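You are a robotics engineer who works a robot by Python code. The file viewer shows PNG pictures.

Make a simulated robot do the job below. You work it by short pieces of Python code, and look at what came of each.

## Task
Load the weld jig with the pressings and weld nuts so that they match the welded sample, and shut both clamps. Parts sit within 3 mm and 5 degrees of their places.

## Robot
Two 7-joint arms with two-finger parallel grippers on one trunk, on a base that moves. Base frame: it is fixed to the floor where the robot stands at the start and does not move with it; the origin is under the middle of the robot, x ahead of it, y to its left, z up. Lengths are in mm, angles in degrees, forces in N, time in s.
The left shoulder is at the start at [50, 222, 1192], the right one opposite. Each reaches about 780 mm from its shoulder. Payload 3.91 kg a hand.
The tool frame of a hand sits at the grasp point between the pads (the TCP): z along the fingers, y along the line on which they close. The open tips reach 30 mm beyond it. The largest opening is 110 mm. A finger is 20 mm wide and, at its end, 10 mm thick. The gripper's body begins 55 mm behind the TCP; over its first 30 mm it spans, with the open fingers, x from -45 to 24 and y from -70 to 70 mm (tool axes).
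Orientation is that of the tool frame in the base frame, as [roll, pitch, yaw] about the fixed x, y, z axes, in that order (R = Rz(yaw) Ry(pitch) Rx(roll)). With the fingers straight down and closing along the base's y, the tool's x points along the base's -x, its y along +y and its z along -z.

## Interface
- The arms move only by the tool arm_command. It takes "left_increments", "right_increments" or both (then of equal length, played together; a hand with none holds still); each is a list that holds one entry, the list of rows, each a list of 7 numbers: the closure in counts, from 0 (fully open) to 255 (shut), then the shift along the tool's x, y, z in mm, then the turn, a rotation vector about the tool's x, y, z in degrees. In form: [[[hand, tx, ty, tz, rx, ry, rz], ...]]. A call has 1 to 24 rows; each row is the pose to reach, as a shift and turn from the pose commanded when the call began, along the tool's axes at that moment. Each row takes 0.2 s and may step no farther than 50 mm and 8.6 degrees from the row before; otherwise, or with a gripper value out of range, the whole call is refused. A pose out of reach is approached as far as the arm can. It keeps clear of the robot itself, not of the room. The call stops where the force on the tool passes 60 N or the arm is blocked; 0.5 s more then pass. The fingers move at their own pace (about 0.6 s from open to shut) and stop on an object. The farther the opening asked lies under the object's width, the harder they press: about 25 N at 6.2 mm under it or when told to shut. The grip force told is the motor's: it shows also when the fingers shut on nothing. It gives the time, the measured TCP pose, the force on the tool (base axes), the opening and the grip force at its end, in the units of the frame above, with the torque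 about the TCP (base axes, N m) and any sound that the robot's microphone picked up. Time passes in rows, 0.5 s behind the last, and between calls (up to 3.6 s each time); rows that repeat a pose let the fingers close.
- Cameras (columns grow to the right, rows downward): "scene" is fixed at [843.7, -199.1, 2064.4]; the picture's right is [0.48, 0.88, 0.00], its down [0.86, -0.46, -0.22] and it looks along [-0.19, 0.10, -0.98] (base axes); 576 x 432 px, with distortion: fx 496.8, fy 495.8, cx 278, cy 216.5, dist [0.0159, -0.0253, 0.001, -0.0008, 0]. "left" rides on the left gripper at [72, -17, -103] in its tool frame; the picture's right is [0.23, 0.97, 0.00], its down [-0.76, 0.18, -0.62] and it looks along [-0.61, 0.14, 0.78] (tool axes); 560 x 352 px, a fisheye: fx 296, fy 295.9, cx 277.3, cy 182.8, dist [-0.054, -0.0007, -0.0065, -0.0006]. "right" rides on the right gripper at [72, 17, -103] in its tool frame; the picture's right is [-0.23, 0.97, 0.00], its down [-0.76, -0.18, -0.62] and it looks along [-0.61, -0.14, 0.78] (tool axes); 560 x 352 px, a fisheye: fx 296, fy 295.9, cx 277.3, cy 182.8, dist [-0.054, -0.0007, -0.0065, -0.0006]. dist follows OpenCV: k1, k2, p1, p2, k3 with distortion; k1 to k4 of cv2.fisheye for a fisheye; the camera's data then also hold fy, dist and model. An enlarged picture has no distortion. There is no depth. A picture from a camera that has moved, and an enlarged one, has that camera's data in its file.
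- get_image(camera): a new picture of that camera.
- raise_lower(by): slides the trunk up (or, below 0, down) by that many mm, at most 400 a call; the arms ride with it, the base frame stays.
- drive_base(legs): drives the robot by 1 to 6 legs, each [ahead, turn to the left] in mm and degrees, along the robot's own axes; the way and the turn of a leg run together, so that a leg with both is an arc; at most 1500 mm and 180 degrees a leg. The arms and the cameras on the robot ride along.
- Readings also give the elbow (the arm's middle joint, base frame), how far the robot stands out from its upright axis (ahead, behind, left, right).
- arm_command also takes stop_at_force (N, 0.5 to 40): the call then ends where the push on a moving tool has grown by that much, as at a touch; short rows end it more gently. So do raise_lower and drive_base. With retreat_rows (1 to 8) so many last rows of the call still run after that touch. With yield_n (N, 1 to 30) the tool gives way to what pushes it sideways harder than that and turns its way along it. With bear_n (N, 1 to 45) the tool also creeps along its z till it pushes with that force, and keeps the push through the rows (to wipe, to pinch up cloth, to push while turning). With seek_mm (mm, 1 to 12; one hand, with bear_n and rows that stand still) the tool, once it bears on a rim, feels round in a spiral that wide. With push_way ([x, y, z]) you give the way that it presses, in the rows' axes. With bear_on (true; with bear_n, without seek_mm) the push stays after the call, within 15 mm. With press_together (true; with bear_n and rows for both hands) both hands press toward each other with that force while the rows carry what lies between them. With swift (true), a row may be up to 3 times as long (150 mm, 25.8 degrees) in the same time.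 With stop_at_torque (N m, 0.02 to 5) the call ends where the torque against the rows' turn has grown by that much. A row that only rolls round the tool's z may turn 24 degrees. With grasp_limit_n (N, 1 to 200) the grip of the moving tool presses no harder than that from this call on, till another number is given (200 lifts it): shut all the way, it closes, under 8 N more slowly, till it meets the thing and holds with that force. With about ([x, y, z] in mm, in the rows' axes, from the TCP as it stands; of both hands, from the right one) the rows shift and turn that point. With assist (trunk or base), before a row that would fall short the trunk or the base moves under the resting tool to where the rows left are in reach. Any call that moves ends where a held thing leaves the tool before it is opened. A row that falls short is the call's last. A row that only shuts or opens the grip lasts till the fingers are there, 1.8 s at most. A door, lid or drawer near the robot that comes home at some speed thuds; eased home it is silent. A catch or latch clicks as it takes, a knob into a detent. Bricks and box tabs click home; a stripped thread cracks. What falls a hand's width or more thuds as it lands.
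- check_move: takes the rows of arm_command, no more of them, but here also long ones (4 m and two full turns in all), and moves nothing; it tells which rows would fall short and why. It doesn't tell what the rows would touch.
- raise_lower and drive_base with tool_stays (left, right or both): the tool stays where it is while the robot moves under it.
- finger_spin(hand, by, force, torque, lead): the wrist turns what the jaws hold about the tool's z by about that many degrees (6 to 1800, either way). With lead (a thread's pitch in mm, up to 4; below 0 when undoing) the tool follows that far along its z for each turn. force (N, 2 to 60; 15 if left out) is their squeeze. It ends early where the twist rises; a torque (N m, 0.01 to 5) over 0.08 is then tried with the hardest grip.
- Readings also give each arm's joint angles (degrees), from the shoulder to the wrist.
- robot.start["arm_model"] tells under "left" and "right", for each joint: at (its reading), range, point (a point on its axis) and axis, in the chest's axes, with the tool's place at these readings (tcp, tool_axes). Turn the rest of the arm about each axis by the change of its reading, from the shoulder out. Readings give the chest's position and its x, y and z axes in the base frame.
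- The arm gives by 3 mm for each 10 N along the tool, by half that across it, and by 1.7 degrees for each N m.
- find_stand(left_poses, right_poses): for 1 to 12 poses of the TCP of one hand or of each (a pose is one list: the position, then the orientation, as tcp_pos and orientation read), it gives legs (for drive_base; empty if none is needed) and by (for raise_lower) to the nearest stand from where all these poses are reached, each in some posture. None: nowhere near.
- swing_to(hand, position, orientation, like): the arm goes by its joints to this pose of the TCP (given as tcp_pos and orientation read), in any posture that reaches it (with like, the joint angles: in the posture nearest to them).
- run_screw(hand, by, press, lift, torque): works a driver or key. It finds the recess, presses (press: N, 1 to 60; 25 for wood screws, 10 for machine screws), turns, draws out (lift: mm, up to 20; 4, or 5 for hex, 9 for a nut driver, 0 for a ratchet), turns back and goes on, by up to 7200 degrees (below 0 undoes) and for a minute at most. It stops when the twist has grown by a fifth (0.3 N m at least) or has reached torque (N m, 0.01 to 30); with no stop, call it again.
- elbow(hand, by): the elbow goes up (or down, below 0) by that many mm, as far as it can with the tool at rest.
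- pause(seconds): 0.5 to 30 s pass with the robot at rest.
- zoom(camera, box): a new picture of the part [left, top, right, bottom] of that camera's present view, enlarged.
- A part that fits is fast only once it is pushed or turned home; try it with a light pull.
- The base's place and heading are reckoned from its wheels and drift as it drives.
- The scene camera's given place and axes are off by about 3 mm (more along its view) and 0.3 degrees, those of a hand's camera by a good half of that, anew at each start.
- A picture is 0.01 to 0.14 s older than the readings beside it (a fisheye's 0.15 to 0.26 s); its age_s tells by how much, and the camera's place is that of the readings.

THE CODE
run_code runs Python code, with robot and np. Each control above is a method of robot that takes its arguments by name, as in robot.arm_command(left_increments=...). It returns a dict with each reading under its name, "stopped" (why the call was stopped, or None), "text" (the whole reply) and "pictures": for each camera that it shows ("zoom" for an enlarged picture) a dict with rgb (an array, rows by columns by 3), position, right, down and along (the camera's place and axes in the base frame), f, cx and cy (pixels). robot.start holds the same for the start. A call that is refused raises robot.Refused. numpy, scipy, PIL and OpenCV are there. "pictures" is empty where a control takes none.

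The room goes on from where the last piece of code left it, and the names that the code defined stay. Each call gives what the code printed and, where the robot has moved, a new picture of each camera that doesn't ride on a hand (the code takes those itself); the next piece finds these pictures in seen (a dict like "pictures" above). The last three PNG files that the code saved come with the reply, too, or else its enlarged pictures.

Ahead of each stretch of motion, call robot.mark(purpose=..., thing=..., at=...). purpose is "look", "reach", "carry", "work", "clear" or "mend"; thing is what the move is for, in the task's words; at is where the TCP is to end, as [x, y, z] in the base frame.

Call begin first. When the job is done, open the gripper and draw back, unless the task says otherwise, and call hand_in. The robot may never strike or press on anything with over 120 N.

Request:
begin()

```text
The code runs in /workdir/runs/start0.
time: 0.0
left_tcp_pos: [393.4, 90.6, 1205.4]
left_orientation: [-180.0, 0.0, -179.8]
left_force: [0.1, -0.6, -0.5]
left_torque: [-0.02, -0.04, -0.02]
left_gripper_width: 110.2
left_grasp_force: 0.1
left_joint angles: [128.2, 28.6, -99.9, 96.6, -56.0, 95.2, -113.2]
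left_elbow: [262.6, 347.7, 1357.6]
right_tcp_pos: [339.8, -219.5, 1228.5]
right_orientation: [180.0, 0.1, 179.9]
right_force: [0.0, -0.6, 0.1]
right_torque: [0.0, 0.0, 0.01]
right_gripper_width: 110.0
right_grasp_force: 0.0
right_joint angles: [-21.9, 133.2, 51.9, 110.3, 134.6, -93.6, 49.6]
right_elbow: [143.3, -424.7, 1384.2]
trunk travel left (down, up): [-434.0, 48.0]
robot x, y, heading: [-2.7, -1.7, 0.1]
stands out: [438.0, 293.0, 410.0, 501.0]
chest position: [0.2, -0.3, 1192.1]
chest axes: [[1.0, 0.0, 0.0], [0.0, 1.0, 0.0], [0.0, 0.0, 1.0]]
at 0 s; pictures: scene
```

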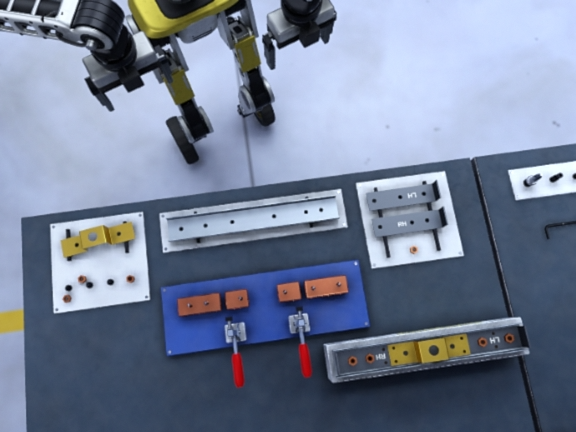

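```python
from PIL import Image
import json
print(robot.start.keys())
print(robot.start['arm_model'])
def sv(p,name):
    Image.fromarray(np.asarray(p['rgb']).astype(np.uint8)).save(name)
Z={}
for n,b in dict(sample=[315,295,540,400],jig=[155,250,380,400],trayR=[40,200,160,320]).items():
    r=robot.zoom(camera='scene',box=b)
    p=r['pictures']['zoom']; Z[n]=p
    print(n,{k:v for k,v in p.items() if k!='rgb'},p['rgb'].shape)
    sv(p,n+'.png')
print({k:v for k,v in robot.start['pictures']['scene'].items() if k!='rgb'})
```

```text
dict_keys(['stopped', 'text', 'time', 'left_tcp_pos', 'left_orientation', 'left_force', 'left_torque', 'left_gripper_width', 'left_grasp_force', 'left_joint angles', 'left_elbow', 'right_tcp_pos', 'right_orientation', 'right_force', 'right_torque', 'right_gripper_width', 'right_grasp_force', 'right_joint angles', 'right_elbow', 'trunk travel left (down, up)', 'robot x, y, heading', 'stands out', 'chest position', 'chest axes', 'pictures', 'arm_model'])
{'left': {'at': [128.21, 28.56, -99.94, 96.62, -55.99, 95.21, -113.21], 'range': [[-66.0, 170.0], [-23.0, 147.0], [-147.0, 147.0], [2.0, 144.0], [-164.0, 164.0], [-115.0, 115.0], [-172.0, 172.0]], 'point': [[50.0, 157.8, 0.0], [50.0, 222.2, 0.0], [111.6, 264.9, 48.5], [264.9, 347.2, 164.8], [316.1, 270.4, 184.4], [393.2, 91.3, 202.4], [393.3, 91.3, 147.4]], 'axis': [[0.0, -1.0, 0.0], [-0.6185, 0.0, 0.7858], [-0.6902, -0.478, -0.5433], [0.5444, 0.1517, -0.825], [-0.3941, 0.9145, -0.0919], [0.9183, 0.3958, 0.0008], [-0.0011, 0.0006, 1.0]], 'slides': [False, False, False, False, False, False, False], 'tcp': [393.4, 91.2, 12.4], 'tool_axes': [[-1.0, -0.0018, -0.0011], [-0.0018, 1.0, -0.0006], [0.0011, -0.0006, -1.0]]}, 'right': {'at': [-21.85, 133.24, 51.94, 110.27, 134.62, -93.62, 49.56], 'range':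 [[-66.0, 170.0], [-23.0, 147.0], [-147.0, 147.0], [2.0, 144.0], [-164.0, 164.0], [-115.0, 115.0], [-172.0, 172.0]], 'point': [[50.0, -157.8, 0.0], [50.0, -222.2, 0.0], [72.8, -287.3, 56.8], [141.6, -428.3, 195.3], [211.6, -368.3, 215.2], [338.6, -219.8, 227.7], [338.7, -219.8, 172.7]], 'axis': [[0.0, -1.0, 0.0], [-0.9281, 0.0, 0.3722], [0.255, -0.7285, 0.6358], [-0.5637, 0.4223, 0.7099], [0.6486, 0.7584, 0.0639], [0.7599, -0.65, 0.0006], [0.0009, 0.0002, -1.0]], 'slides': [False, False, False, False, False, False, False], 'tcp': [338.8, -219.7, 37.7], 'tool_axes': [[-1.0, 0.0017, -0.0009], [0.0017, 1.0, 0.0002], [0.0009, 0.0002, -1.0]]}}
sample {'position': array([ 843.7, -199.1, 2064.4]), 'right': array([0.4763, 0.8793, 0.    ]), 'down': array([ 0.8581, -0.4648, -0.2181]), 'along': array([-0.1918,  0.1039, -0.9759]), 'f': 1273.7, 'cx': -94.8, 'cy': -117.9, 'age_s': 0.076} (435, 576, 3)
jig {'position': array([ 843.7, -199.1, 2064.4]), 'right': array([0.4763, 0.8793, 0.    ]), 'down': array([ 0.8581, -0.4648, -0.2181]), 'along': array([-0.1918,  0.1039, -0.9759]), 'f': 1273.2, 'cx': 314.6, 'cy': -60.3, 'age_s': 0.076} (435, 576, 3)
trayR {'position': array([ 843.7, -199.1, 2064.4]), 'right': array([0.4763, 0.8793, 0.    ]), 'down': array([ 0.8581, -0.4648, -0.2181]), 'along': array([-0.1918,  0.1039, -0.9759]), 'f': 1801.0, 'cx': 931.2, 'cy': 60.1, 'age_s': 0.076} (435, 576, 3)
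{'position': array([ 843.7, -199.1, 2064.4]), 'right': array([0.4763, 0.8793, 0.    ]), 'down': array([ 0.8581, -0.4648, -0.2181]), 'along': array([-0.1918,  0.1039, -0.9759]), 'f': 496.8, 'cx': 278.0, 'cy': 216.5, 'fy': 495.8, 'dist': array([ 0.0159, -0.0253,  0.001 , -0.0008,  0.    ]), 'model': 'radial', 'age_s': 0.076}
at 0 s; pictures: sample.png, jig.png, trayR.png
```

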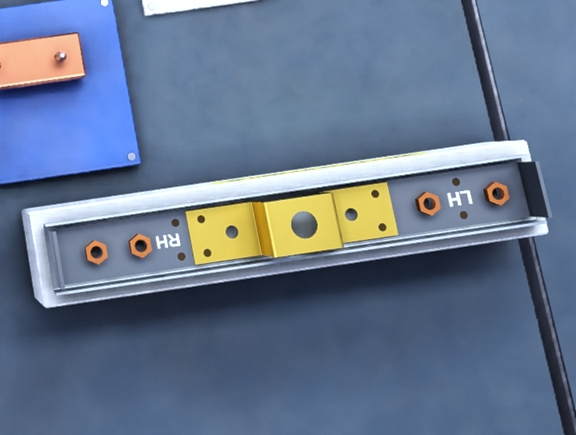

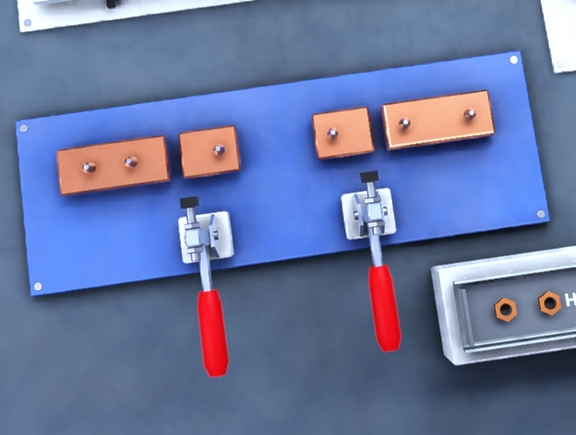

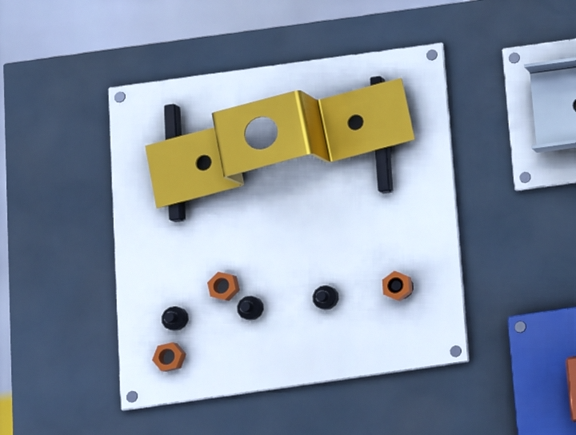

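```python
def zm(n,b,cam='scene',up=2):
    r=robot.zoom(camera=cam,box=b)
    p=r['pictures']['zoom']; Z[n]=p
    im=Image.fromarray(np.asarray(p['rgb']).astype(np.uint8))
    if up!=1: im=im.resize((im.width*up,im.height*up),Image.LANCZOS)
    im.save(n+'.png')
    print(n,p['f'],p['cx'],p['cy'],p['rgb'].shape)
    return p
zm('chan',[152,170,352,270]);zm('trayL',[345,165,475,275]);zm('far',[476,130,576,250]);
```

```text
chan 1432.0 362.5 207.4 (435, 576, 3)
trayL 1961.8 -232.9 203.7 (435, 576, 3)
far 1798.6 -510.6 314.1 (435, 576, 3)
at 0 s; pictures: chan.png, trayL.png, far.png
```

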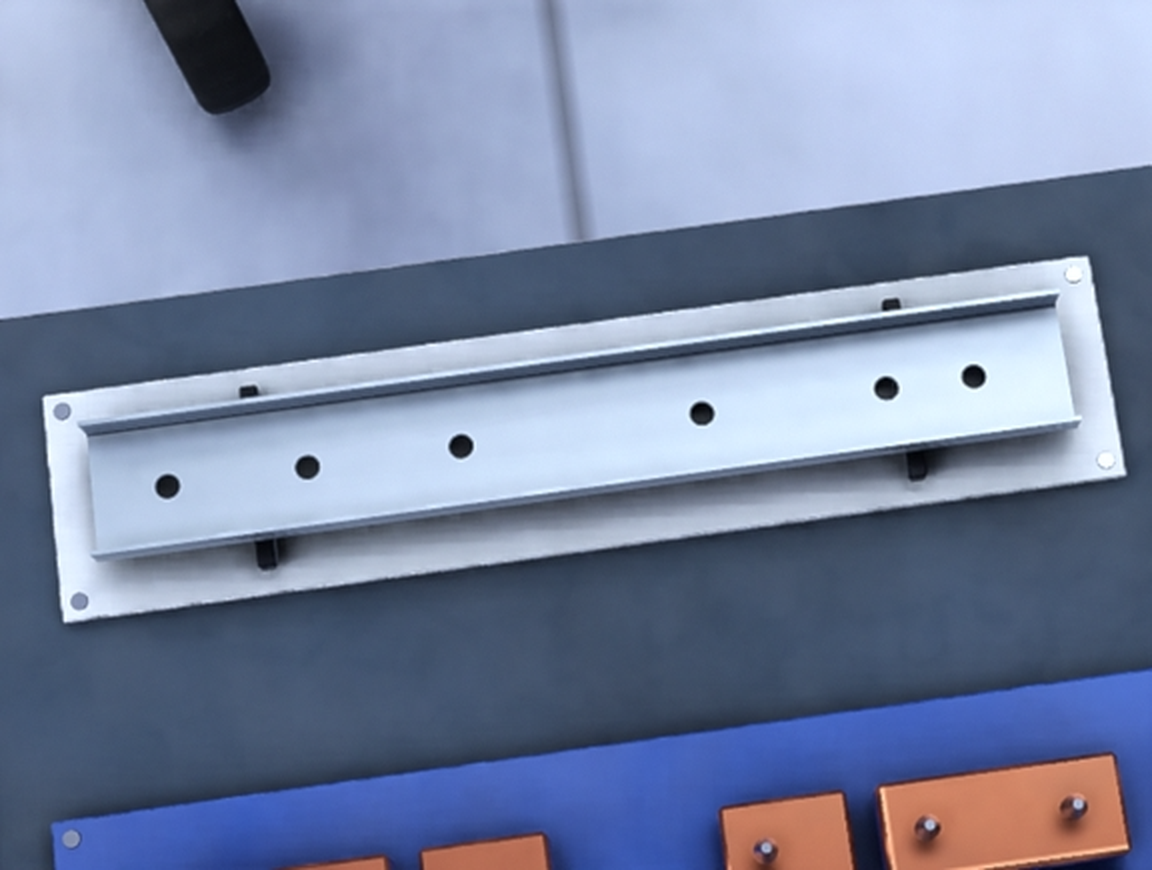

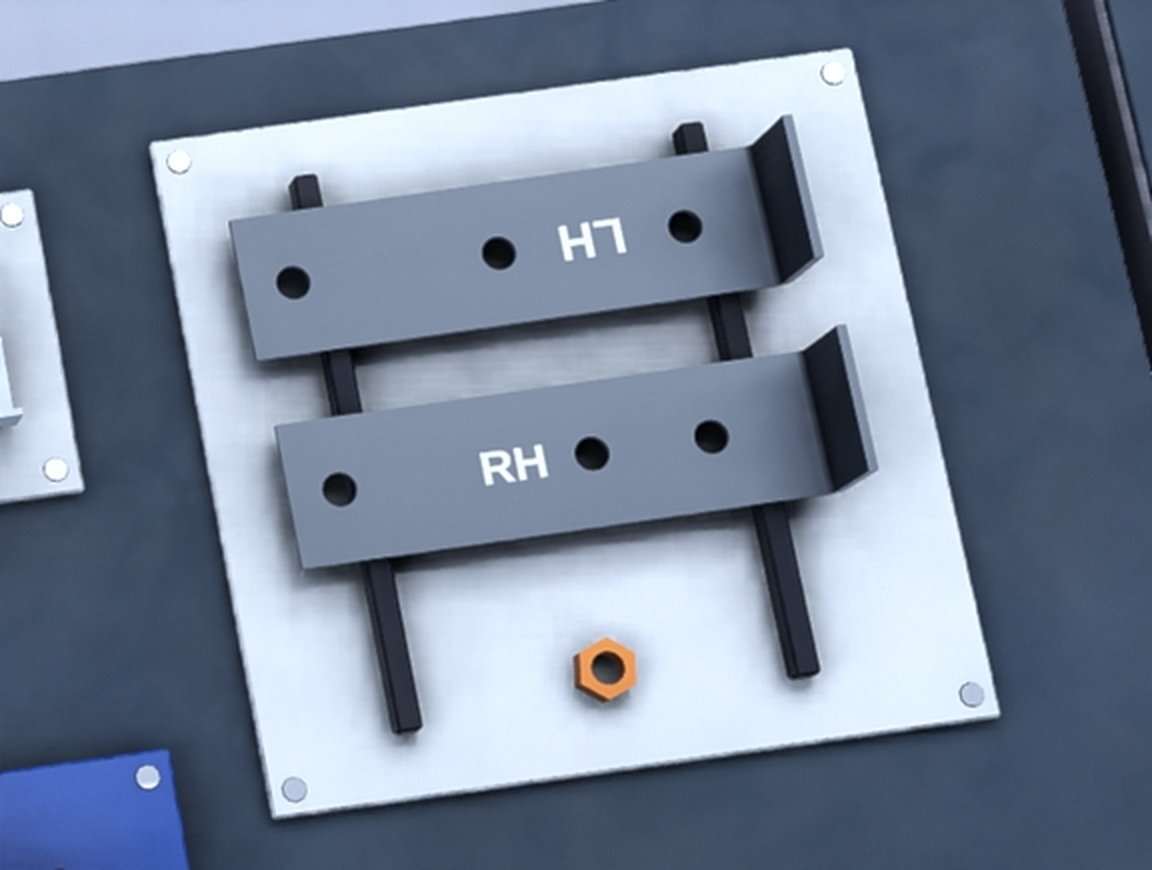

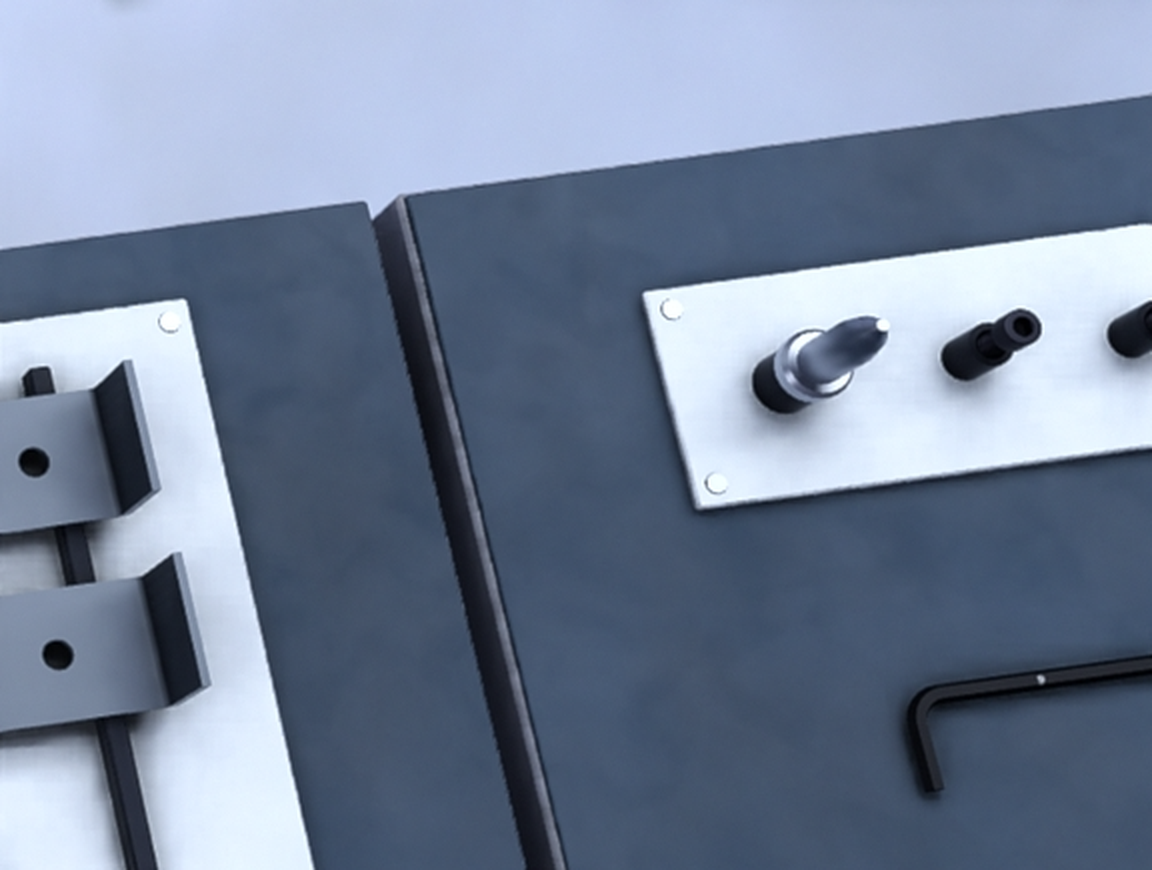

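```python
def gi(n,cam,up=2):
    r=robot.get_image(camera=cam)
    p=r['pictures'][cam]; Z[n]=p
    im=Image.fromarray(np.asarray(p['rgb']).astype(np.uint8))
    if up!=1: im=im.resize((im.width*up,im.height*up),Image.LANCZOS)
    im.save(n+'.png')
    return p
for c in ('left','right'):
    p=gi(c+'0',c); print({k:v for k,v in p.items() if k!='rgb'})
gi('scene0','scene');
```

```text
{'position': array([ 320.1,   73. , 1307. ]), 'right': array([-2.297e-01,  9.732e-01, -8.000e-04]), 'down': array([0.7602, 0.18  , 0.6243]), 'along': array([ 0.6077,  0.1428, -0.7813]), 'f': 296.0, 'cx': 277.3, 'cy': 182.8, 'fy': 295.9, 'dist': array([-0.054 , -0.0007, -0.0065, -0.0006]), 'model': 'fisheye', 'age_s': 0.23}
{'position': array([ 265.9, -201.8, 1333.3]), 'right': array([2.283e-01, 9.737e-01, 5.000e-04]), 'down': array([ 0.7609, -0.1787,  0.6237]), 'along': array([ 0.6074, -0.142 , -0.7817]), 'f': 296.0, 'cx': 277.3, 'cy': 182.8, 'fy': 295.9, 'dist': array([-0.054 , -0.0007, -0.0065, -0.0006]), 'model': 'fisheye', 'age_s': 0.227}
at 0 s; pictures: left0.png, right0.png, scene0.png
```

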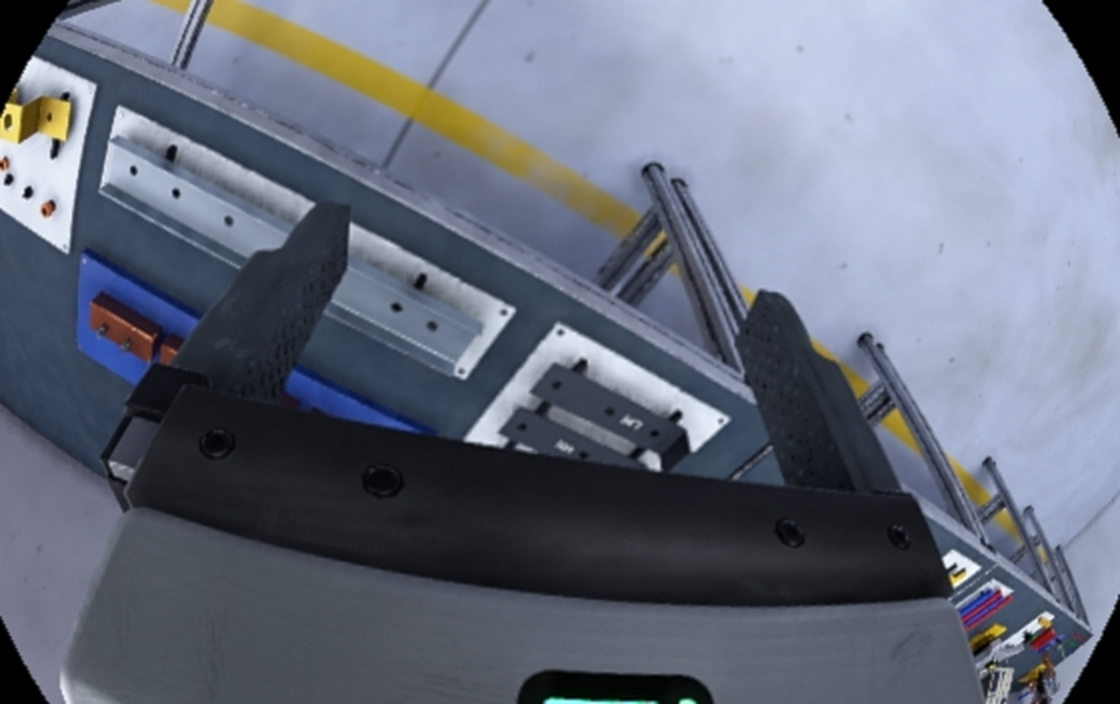

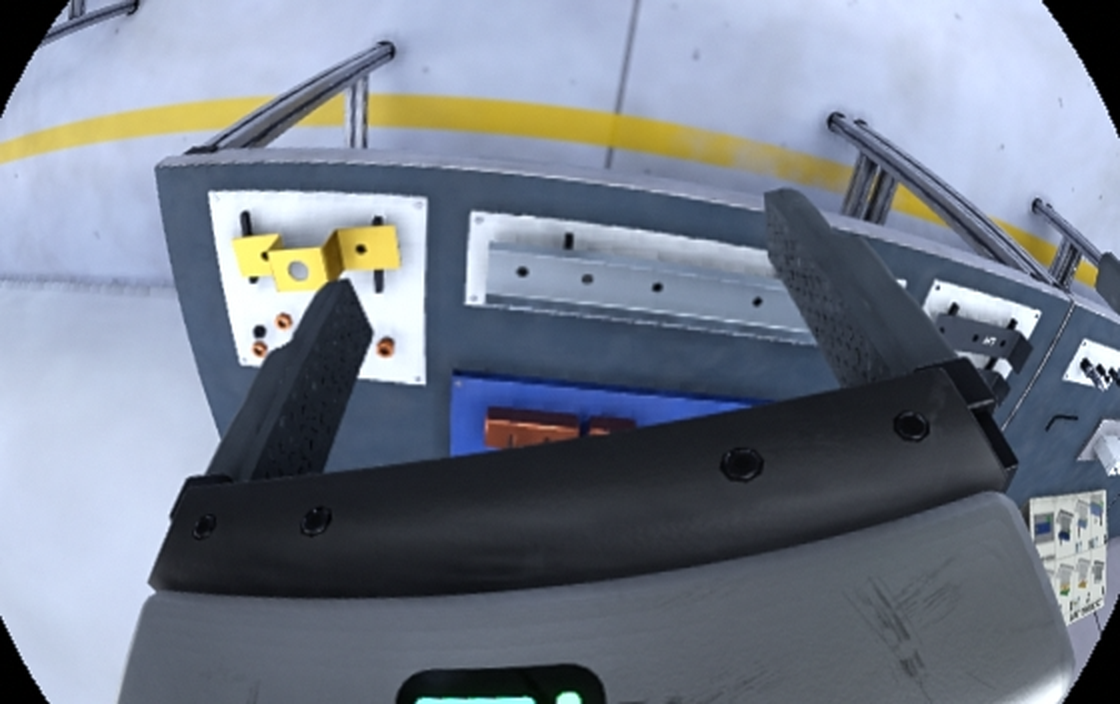

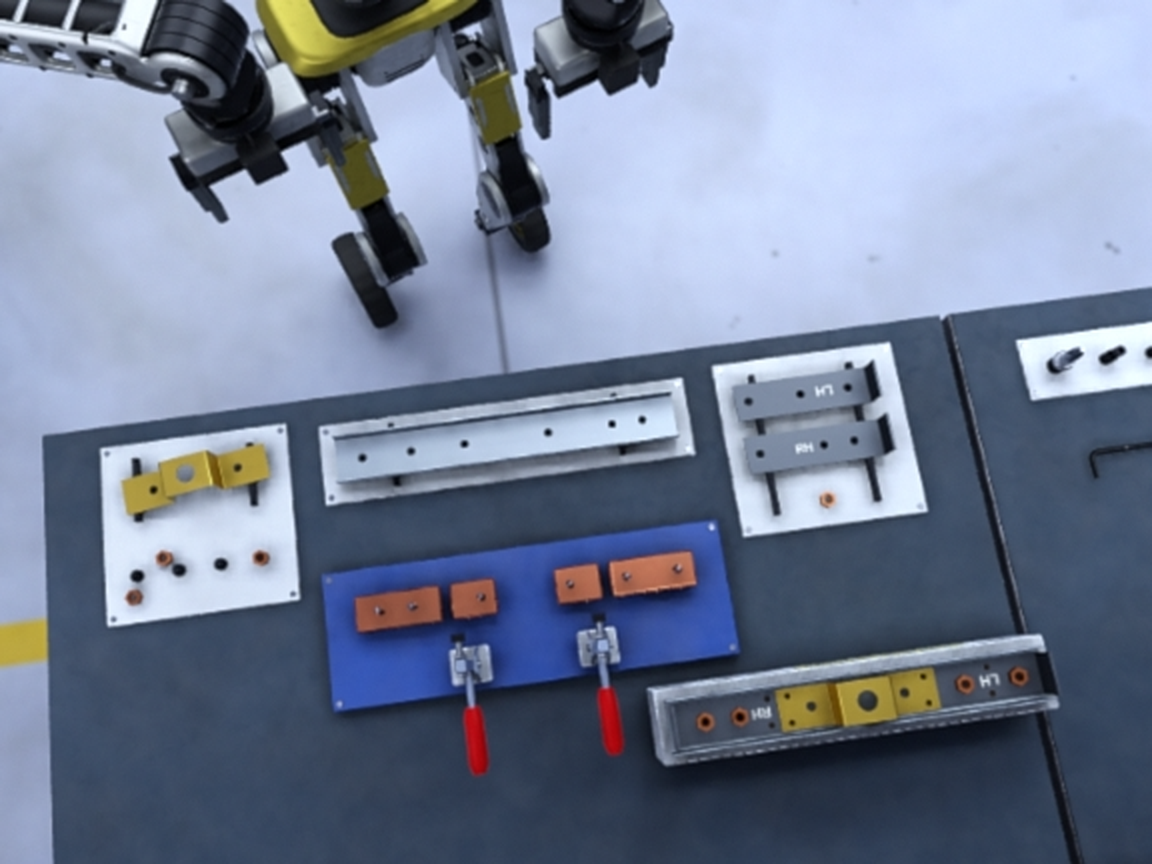

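```python
import cv2
from scipy.spatial.transform import Rotation as Rot
from scipy.optimize import least_squares
np.set_printoptions(precision=2,suppress=True,linewidth=150)
def Rc(p):
    M=np.array([p['right'],p['down'],p['along']],float).T
    U,_,V=np.linalg.svd(M); return U@V
def K_(p): return np.array([[p['f'],0,p['cx']],[0,p.get('fy',p['f']),p['cy']],[0,0,1.]])
def ray(p,uv):
    pt=np.array([[uv]],float); m=p.get('model')
    if m=='fisheye': xy=cv2.fisheye.undistortPoints(pt,K_(p),np.array(p['dist'],float))[0,0]
    elif m=='radial': xy=cv2.undistortPoints(pt,K_(p),np.array(p['dist'],float))[0,0]
    else: xy=np.array([(uv[0]-p['cx'])/p['f'],(uv[1]-p['cy'])/p.get('fy',p['f'])])
    d=Rc(p)@np.array([xy[0],xy[1],1.]); return np.array(p['position'],float),d/np.linalg.norm(d)
def proj(p,X):
    X=np.atleast_2d(np.array(X,float)); c=(X-np.array(p['position']))@Rc(p); m=p.get('model')
    if m=='fisheye':
        r=np.hypot(c[:,0],c[:,1]); th=np.arctan2(r,c[:,2]); k=p['dist']
        td=th*(1+k[0]*th**2+k[1]*th**4+k[2]*th**6+k[3]*th**8); s=td/np.maximum(r,1e-9)
        return np.c_[p['f']*s*c[:,0]+p['cx'],p['fy']*s*c[:,1]+p['cy']]
    if m=='radial':
        return cv2.projectPoints(c.reshape(-1,1,3),np.zeros(3),np.zeros(3),K_(p),np.array(p['dist'],float))[0].reshape(-1,2)
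    return np.c_[p['f']*c[:,0]/c[:,2]+p['cx'],p.get('fy',p['f'])*c[:,1]/c[:,2]+p['cy']]
def onz(p,uv,z):
    o,d=ray(p,uv); return o+d*(z-o[2])/d[2]
def tri(obs):
    A=np.zeros((3,3));b=np.zeros(3);rs=[ray(p,uv) for p,uv in obs]
    for o,d in rs:
        M=np.eye(3)-np.outer(d,d);A+=M;b+=M@o
    X=np.linalg.solve(A,b)
    return X,[float(np.round(np.linalg.norm(np.cross(X-o,d)),1)) for o,d in rs]
h=lambda u,v,s=2:((u+.5)/s-.5,(v+.5)/s-.5)
F={'h1':[(167,486),(133,170),(522,272)],'h2':[(307,467),(176,193),(587,279)],'h3':[(460,446),(229,221),(657,287)],'h4':[(702,413),None,(757,301)],'h5':[(886,388),(397,307),None],'h6':[(973,376),(432,326),None],
's1':[(62,411),(122,113),(479,219)],'s2':[(79,601),None,(474,299)],'s3':[(1073,274),(506,313),None],'s4':[(1105,460),(461,372),None]}
for k,v in F.items():
    obs=[(Z[n],h(*q)) for n,q in zip(['chan','left0','right0'],v) if q]
    print(k,*tri(obs))
```

```text
h1 [ 521.29 -294.09  862.39] [1.9, 3.1, 3.6]
h2 [ 542.3  -237.63  862.33] [1.9, 3.1, 3.6]
h3 [ 565.18 -175.29  862.37] [2.4, 3.3, 4.0]
h4 [600.51 -76.96 858.4 ] [2.2, 2.2]
h5 [630.43  -3.69 863.65] [1.2, 1.2]
h6 [643.72  31.44 864.84] [0.9, 0.9]
s1 [ 465.96 -320.61  847.55] [2.2, 3.2, 3.6]
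s2 [ 544.43 -350.43  846.2 ] [2.2, 2.2]
s3 [622.56  95.92 852.34] [1.8, 1.8]
s4 [701.36  65.32 853.67] [0.9, 0.9]
at 0 s; pictures: none, as the robot has not moved
```

```python
zm('clampR',[190,315,286,392]);zm('clampL',[255,303,351,382]);zm('pinsR',[168,270,264,342]);
```

```text
clampR 2809.8 513.5 -557.0 (435, 576, 3)
clampL 2741.5 149.9 -477.6 (435, 576, 3)
pinsR 2984.9 659.6 -320.4 (435, 576, 3)
at 0 s; pictures: clampR.png, clampL.png, pinsR.png
```

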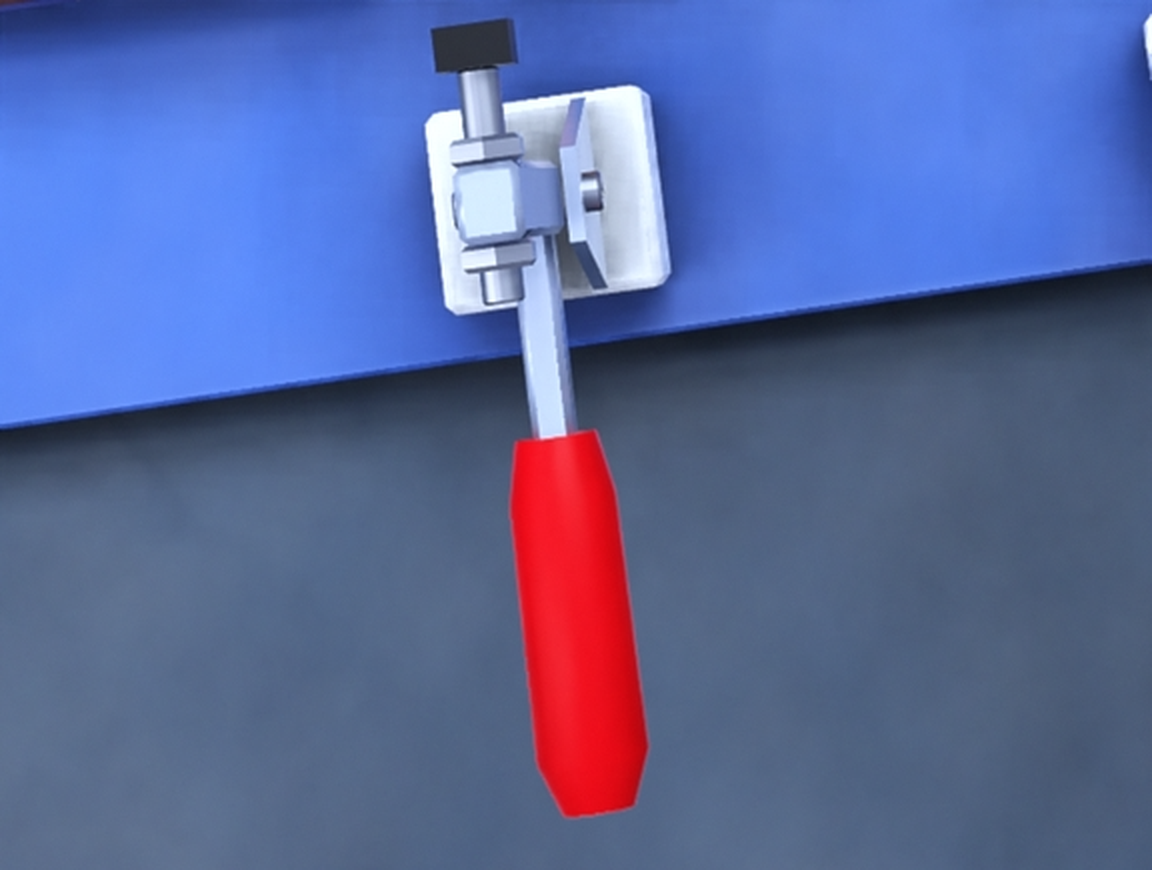

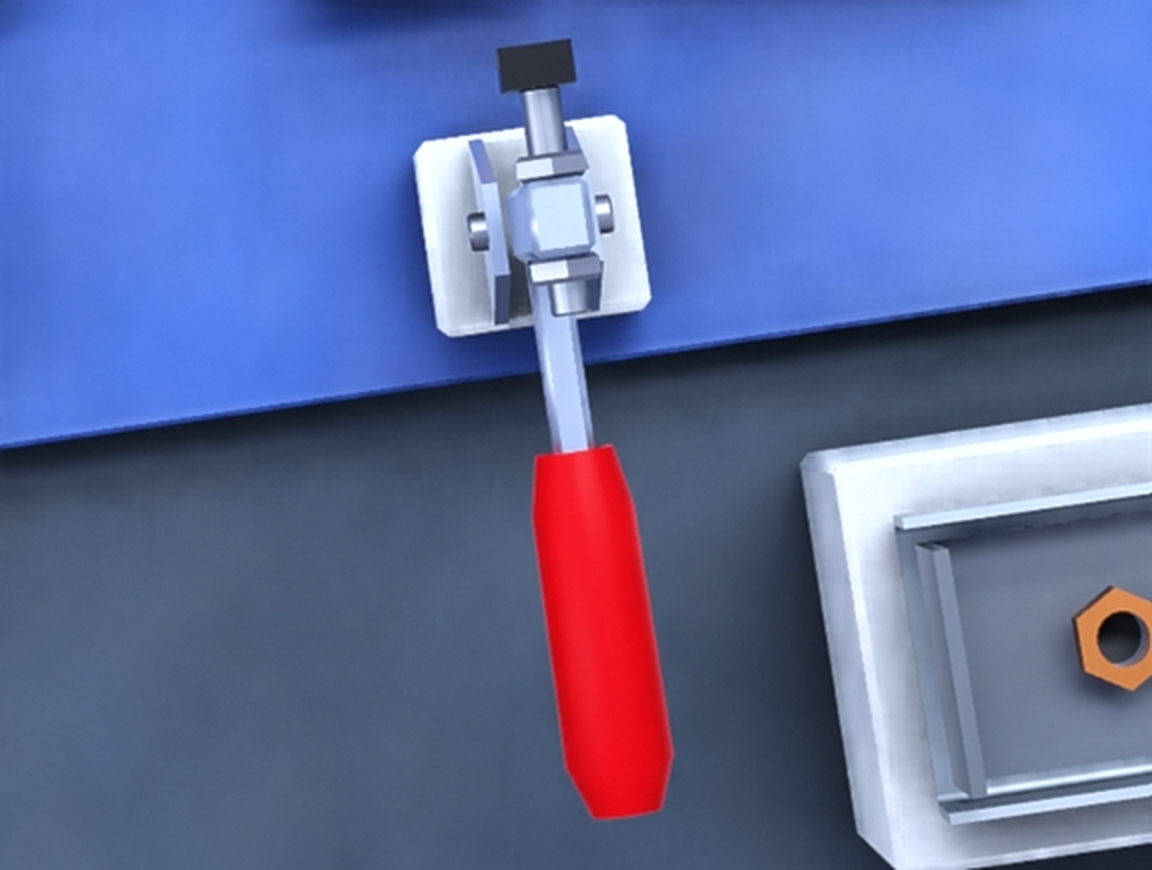

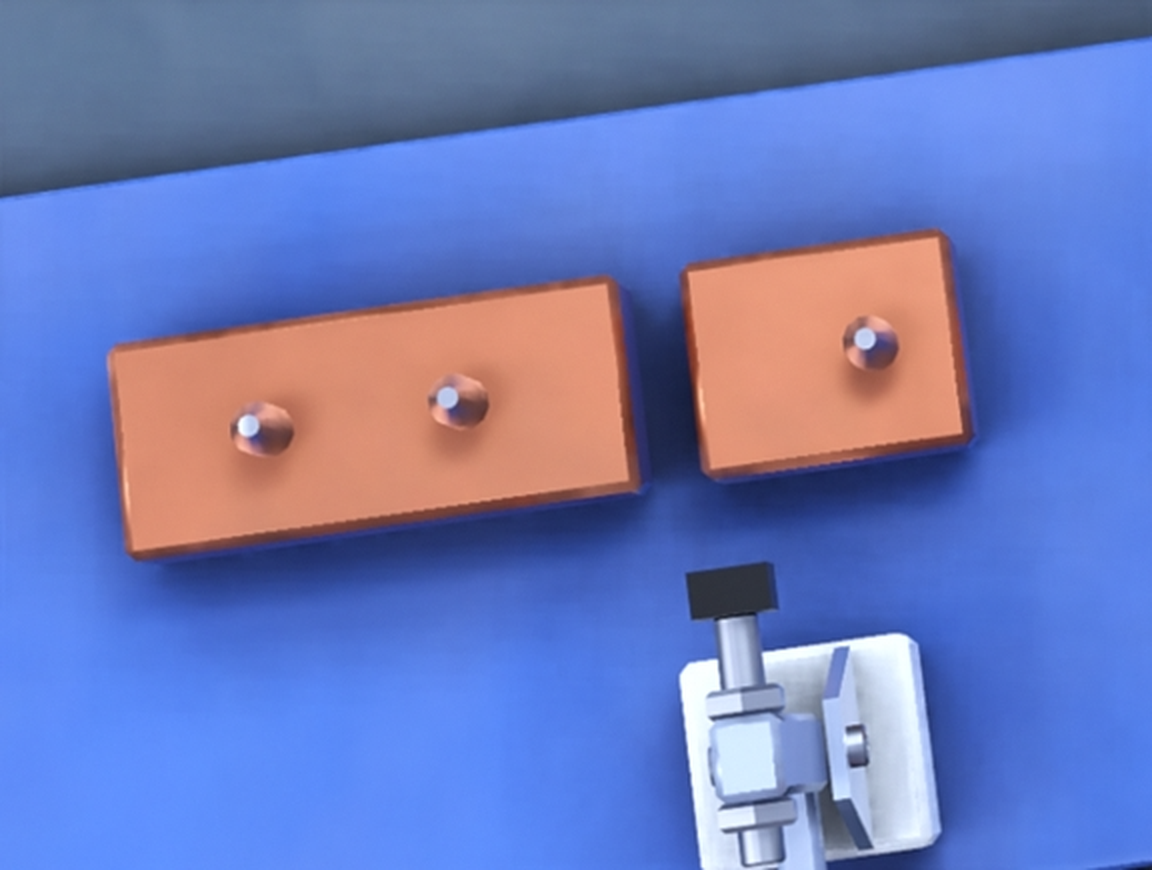

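```python
zm('samR',[320,325,416,397]);zm('samM',[380,315,476,387]);zm('samL',[440,305,536,377]);
```

```text
samR 2984.9 -252.0 -650.3 (435, 576, 3)
samM 2984.9 -611.7 -589.9 (435, 576, 3)
samL 2984.9 -971.8 -529.5 (435, 576, 3)
at 0 s; pictures: samR.png, samM.png, samL.png
```

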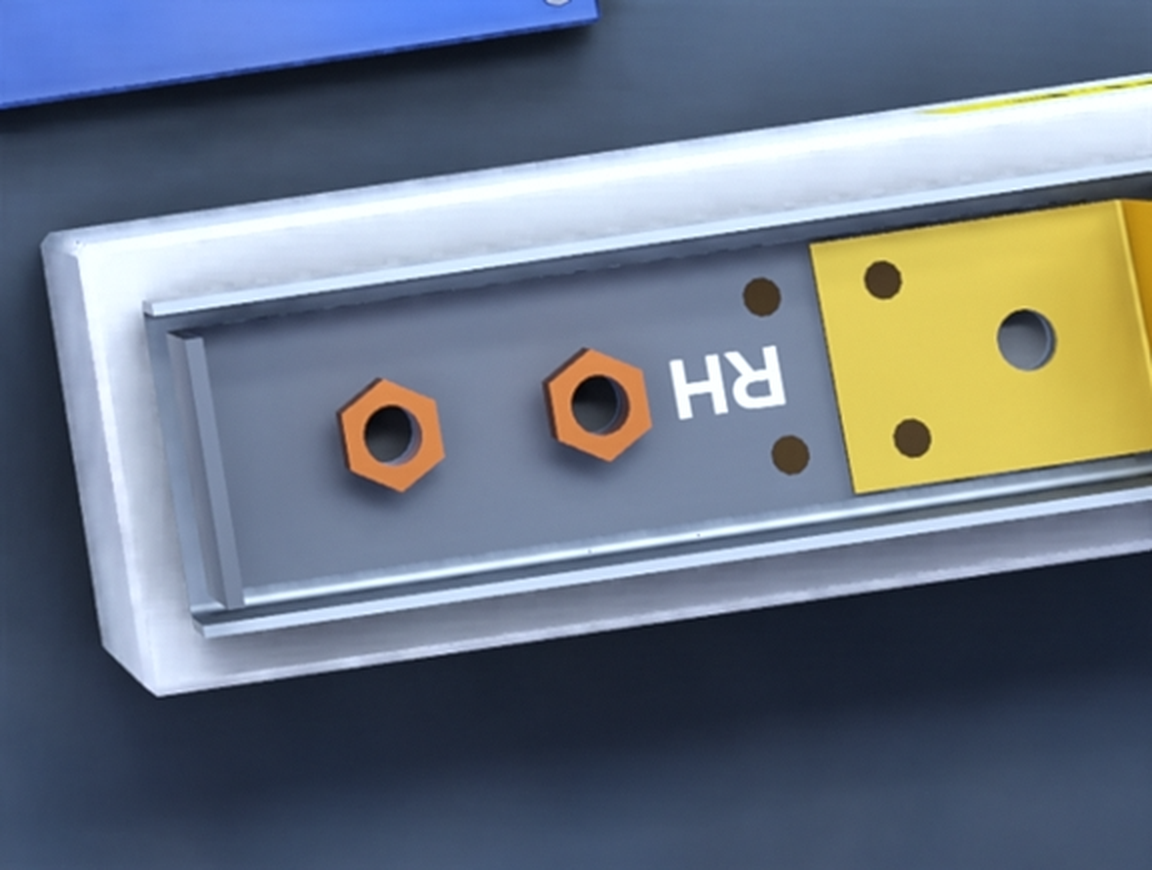

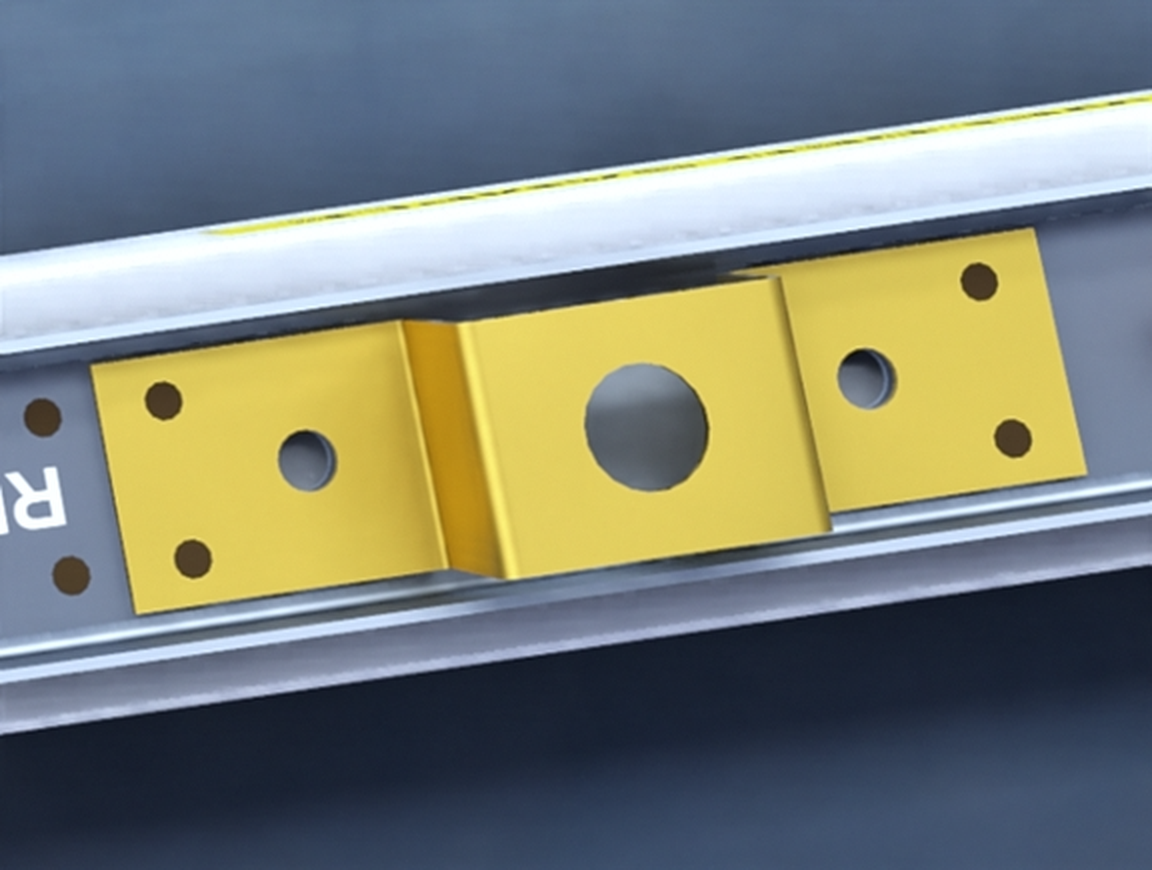

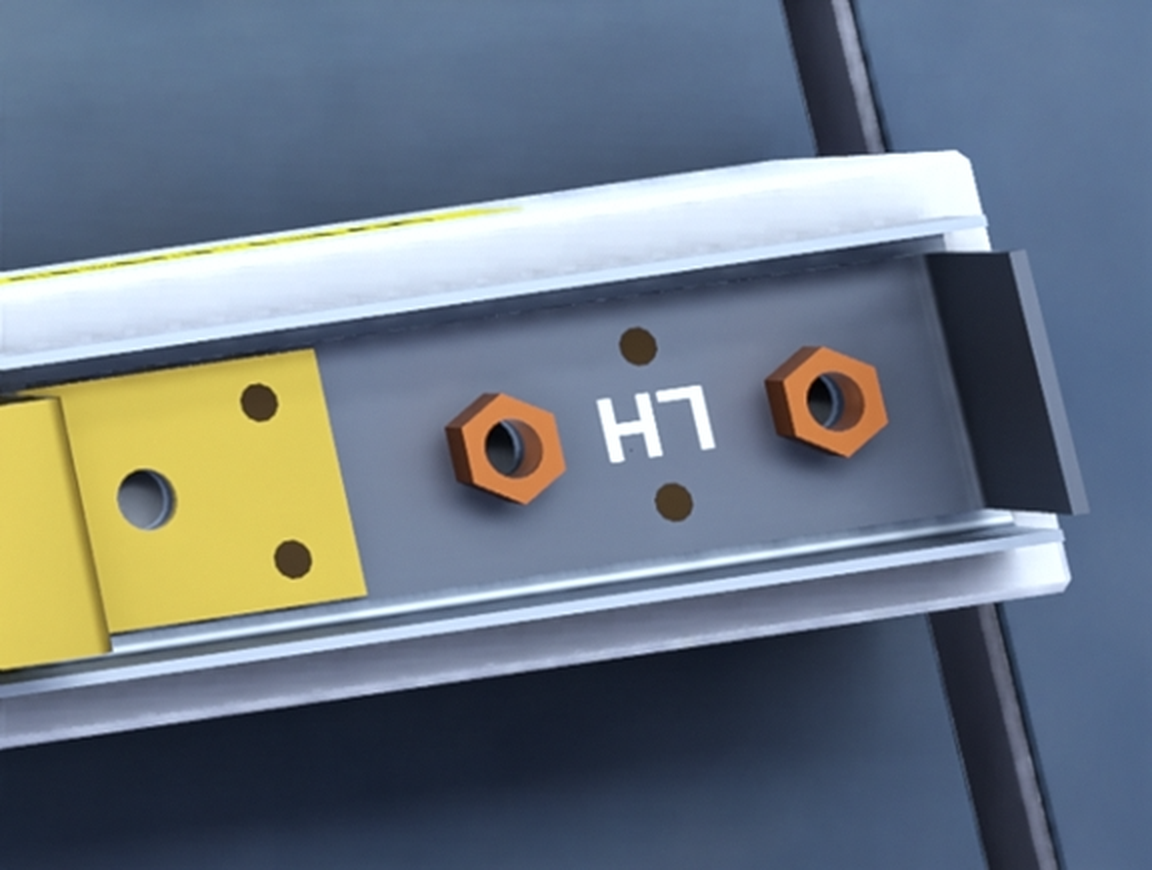

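```python
zm('pinsL',[265,255,361,327]);zm('nuts',[50,250,146,322]);zm('bridge',[50,205,146,277]);
```

```text
pinsL 2982.2 78.0 -229.9 (435, 576, 3)
nuts 2995.3 1369.5 -200.7 (435, 576, 3)
bridge 2995.3 1370.1 70.2 (435, 576, 3)
at 0 s; pictures: pinsL.png, nuts.png, bridge.png
```

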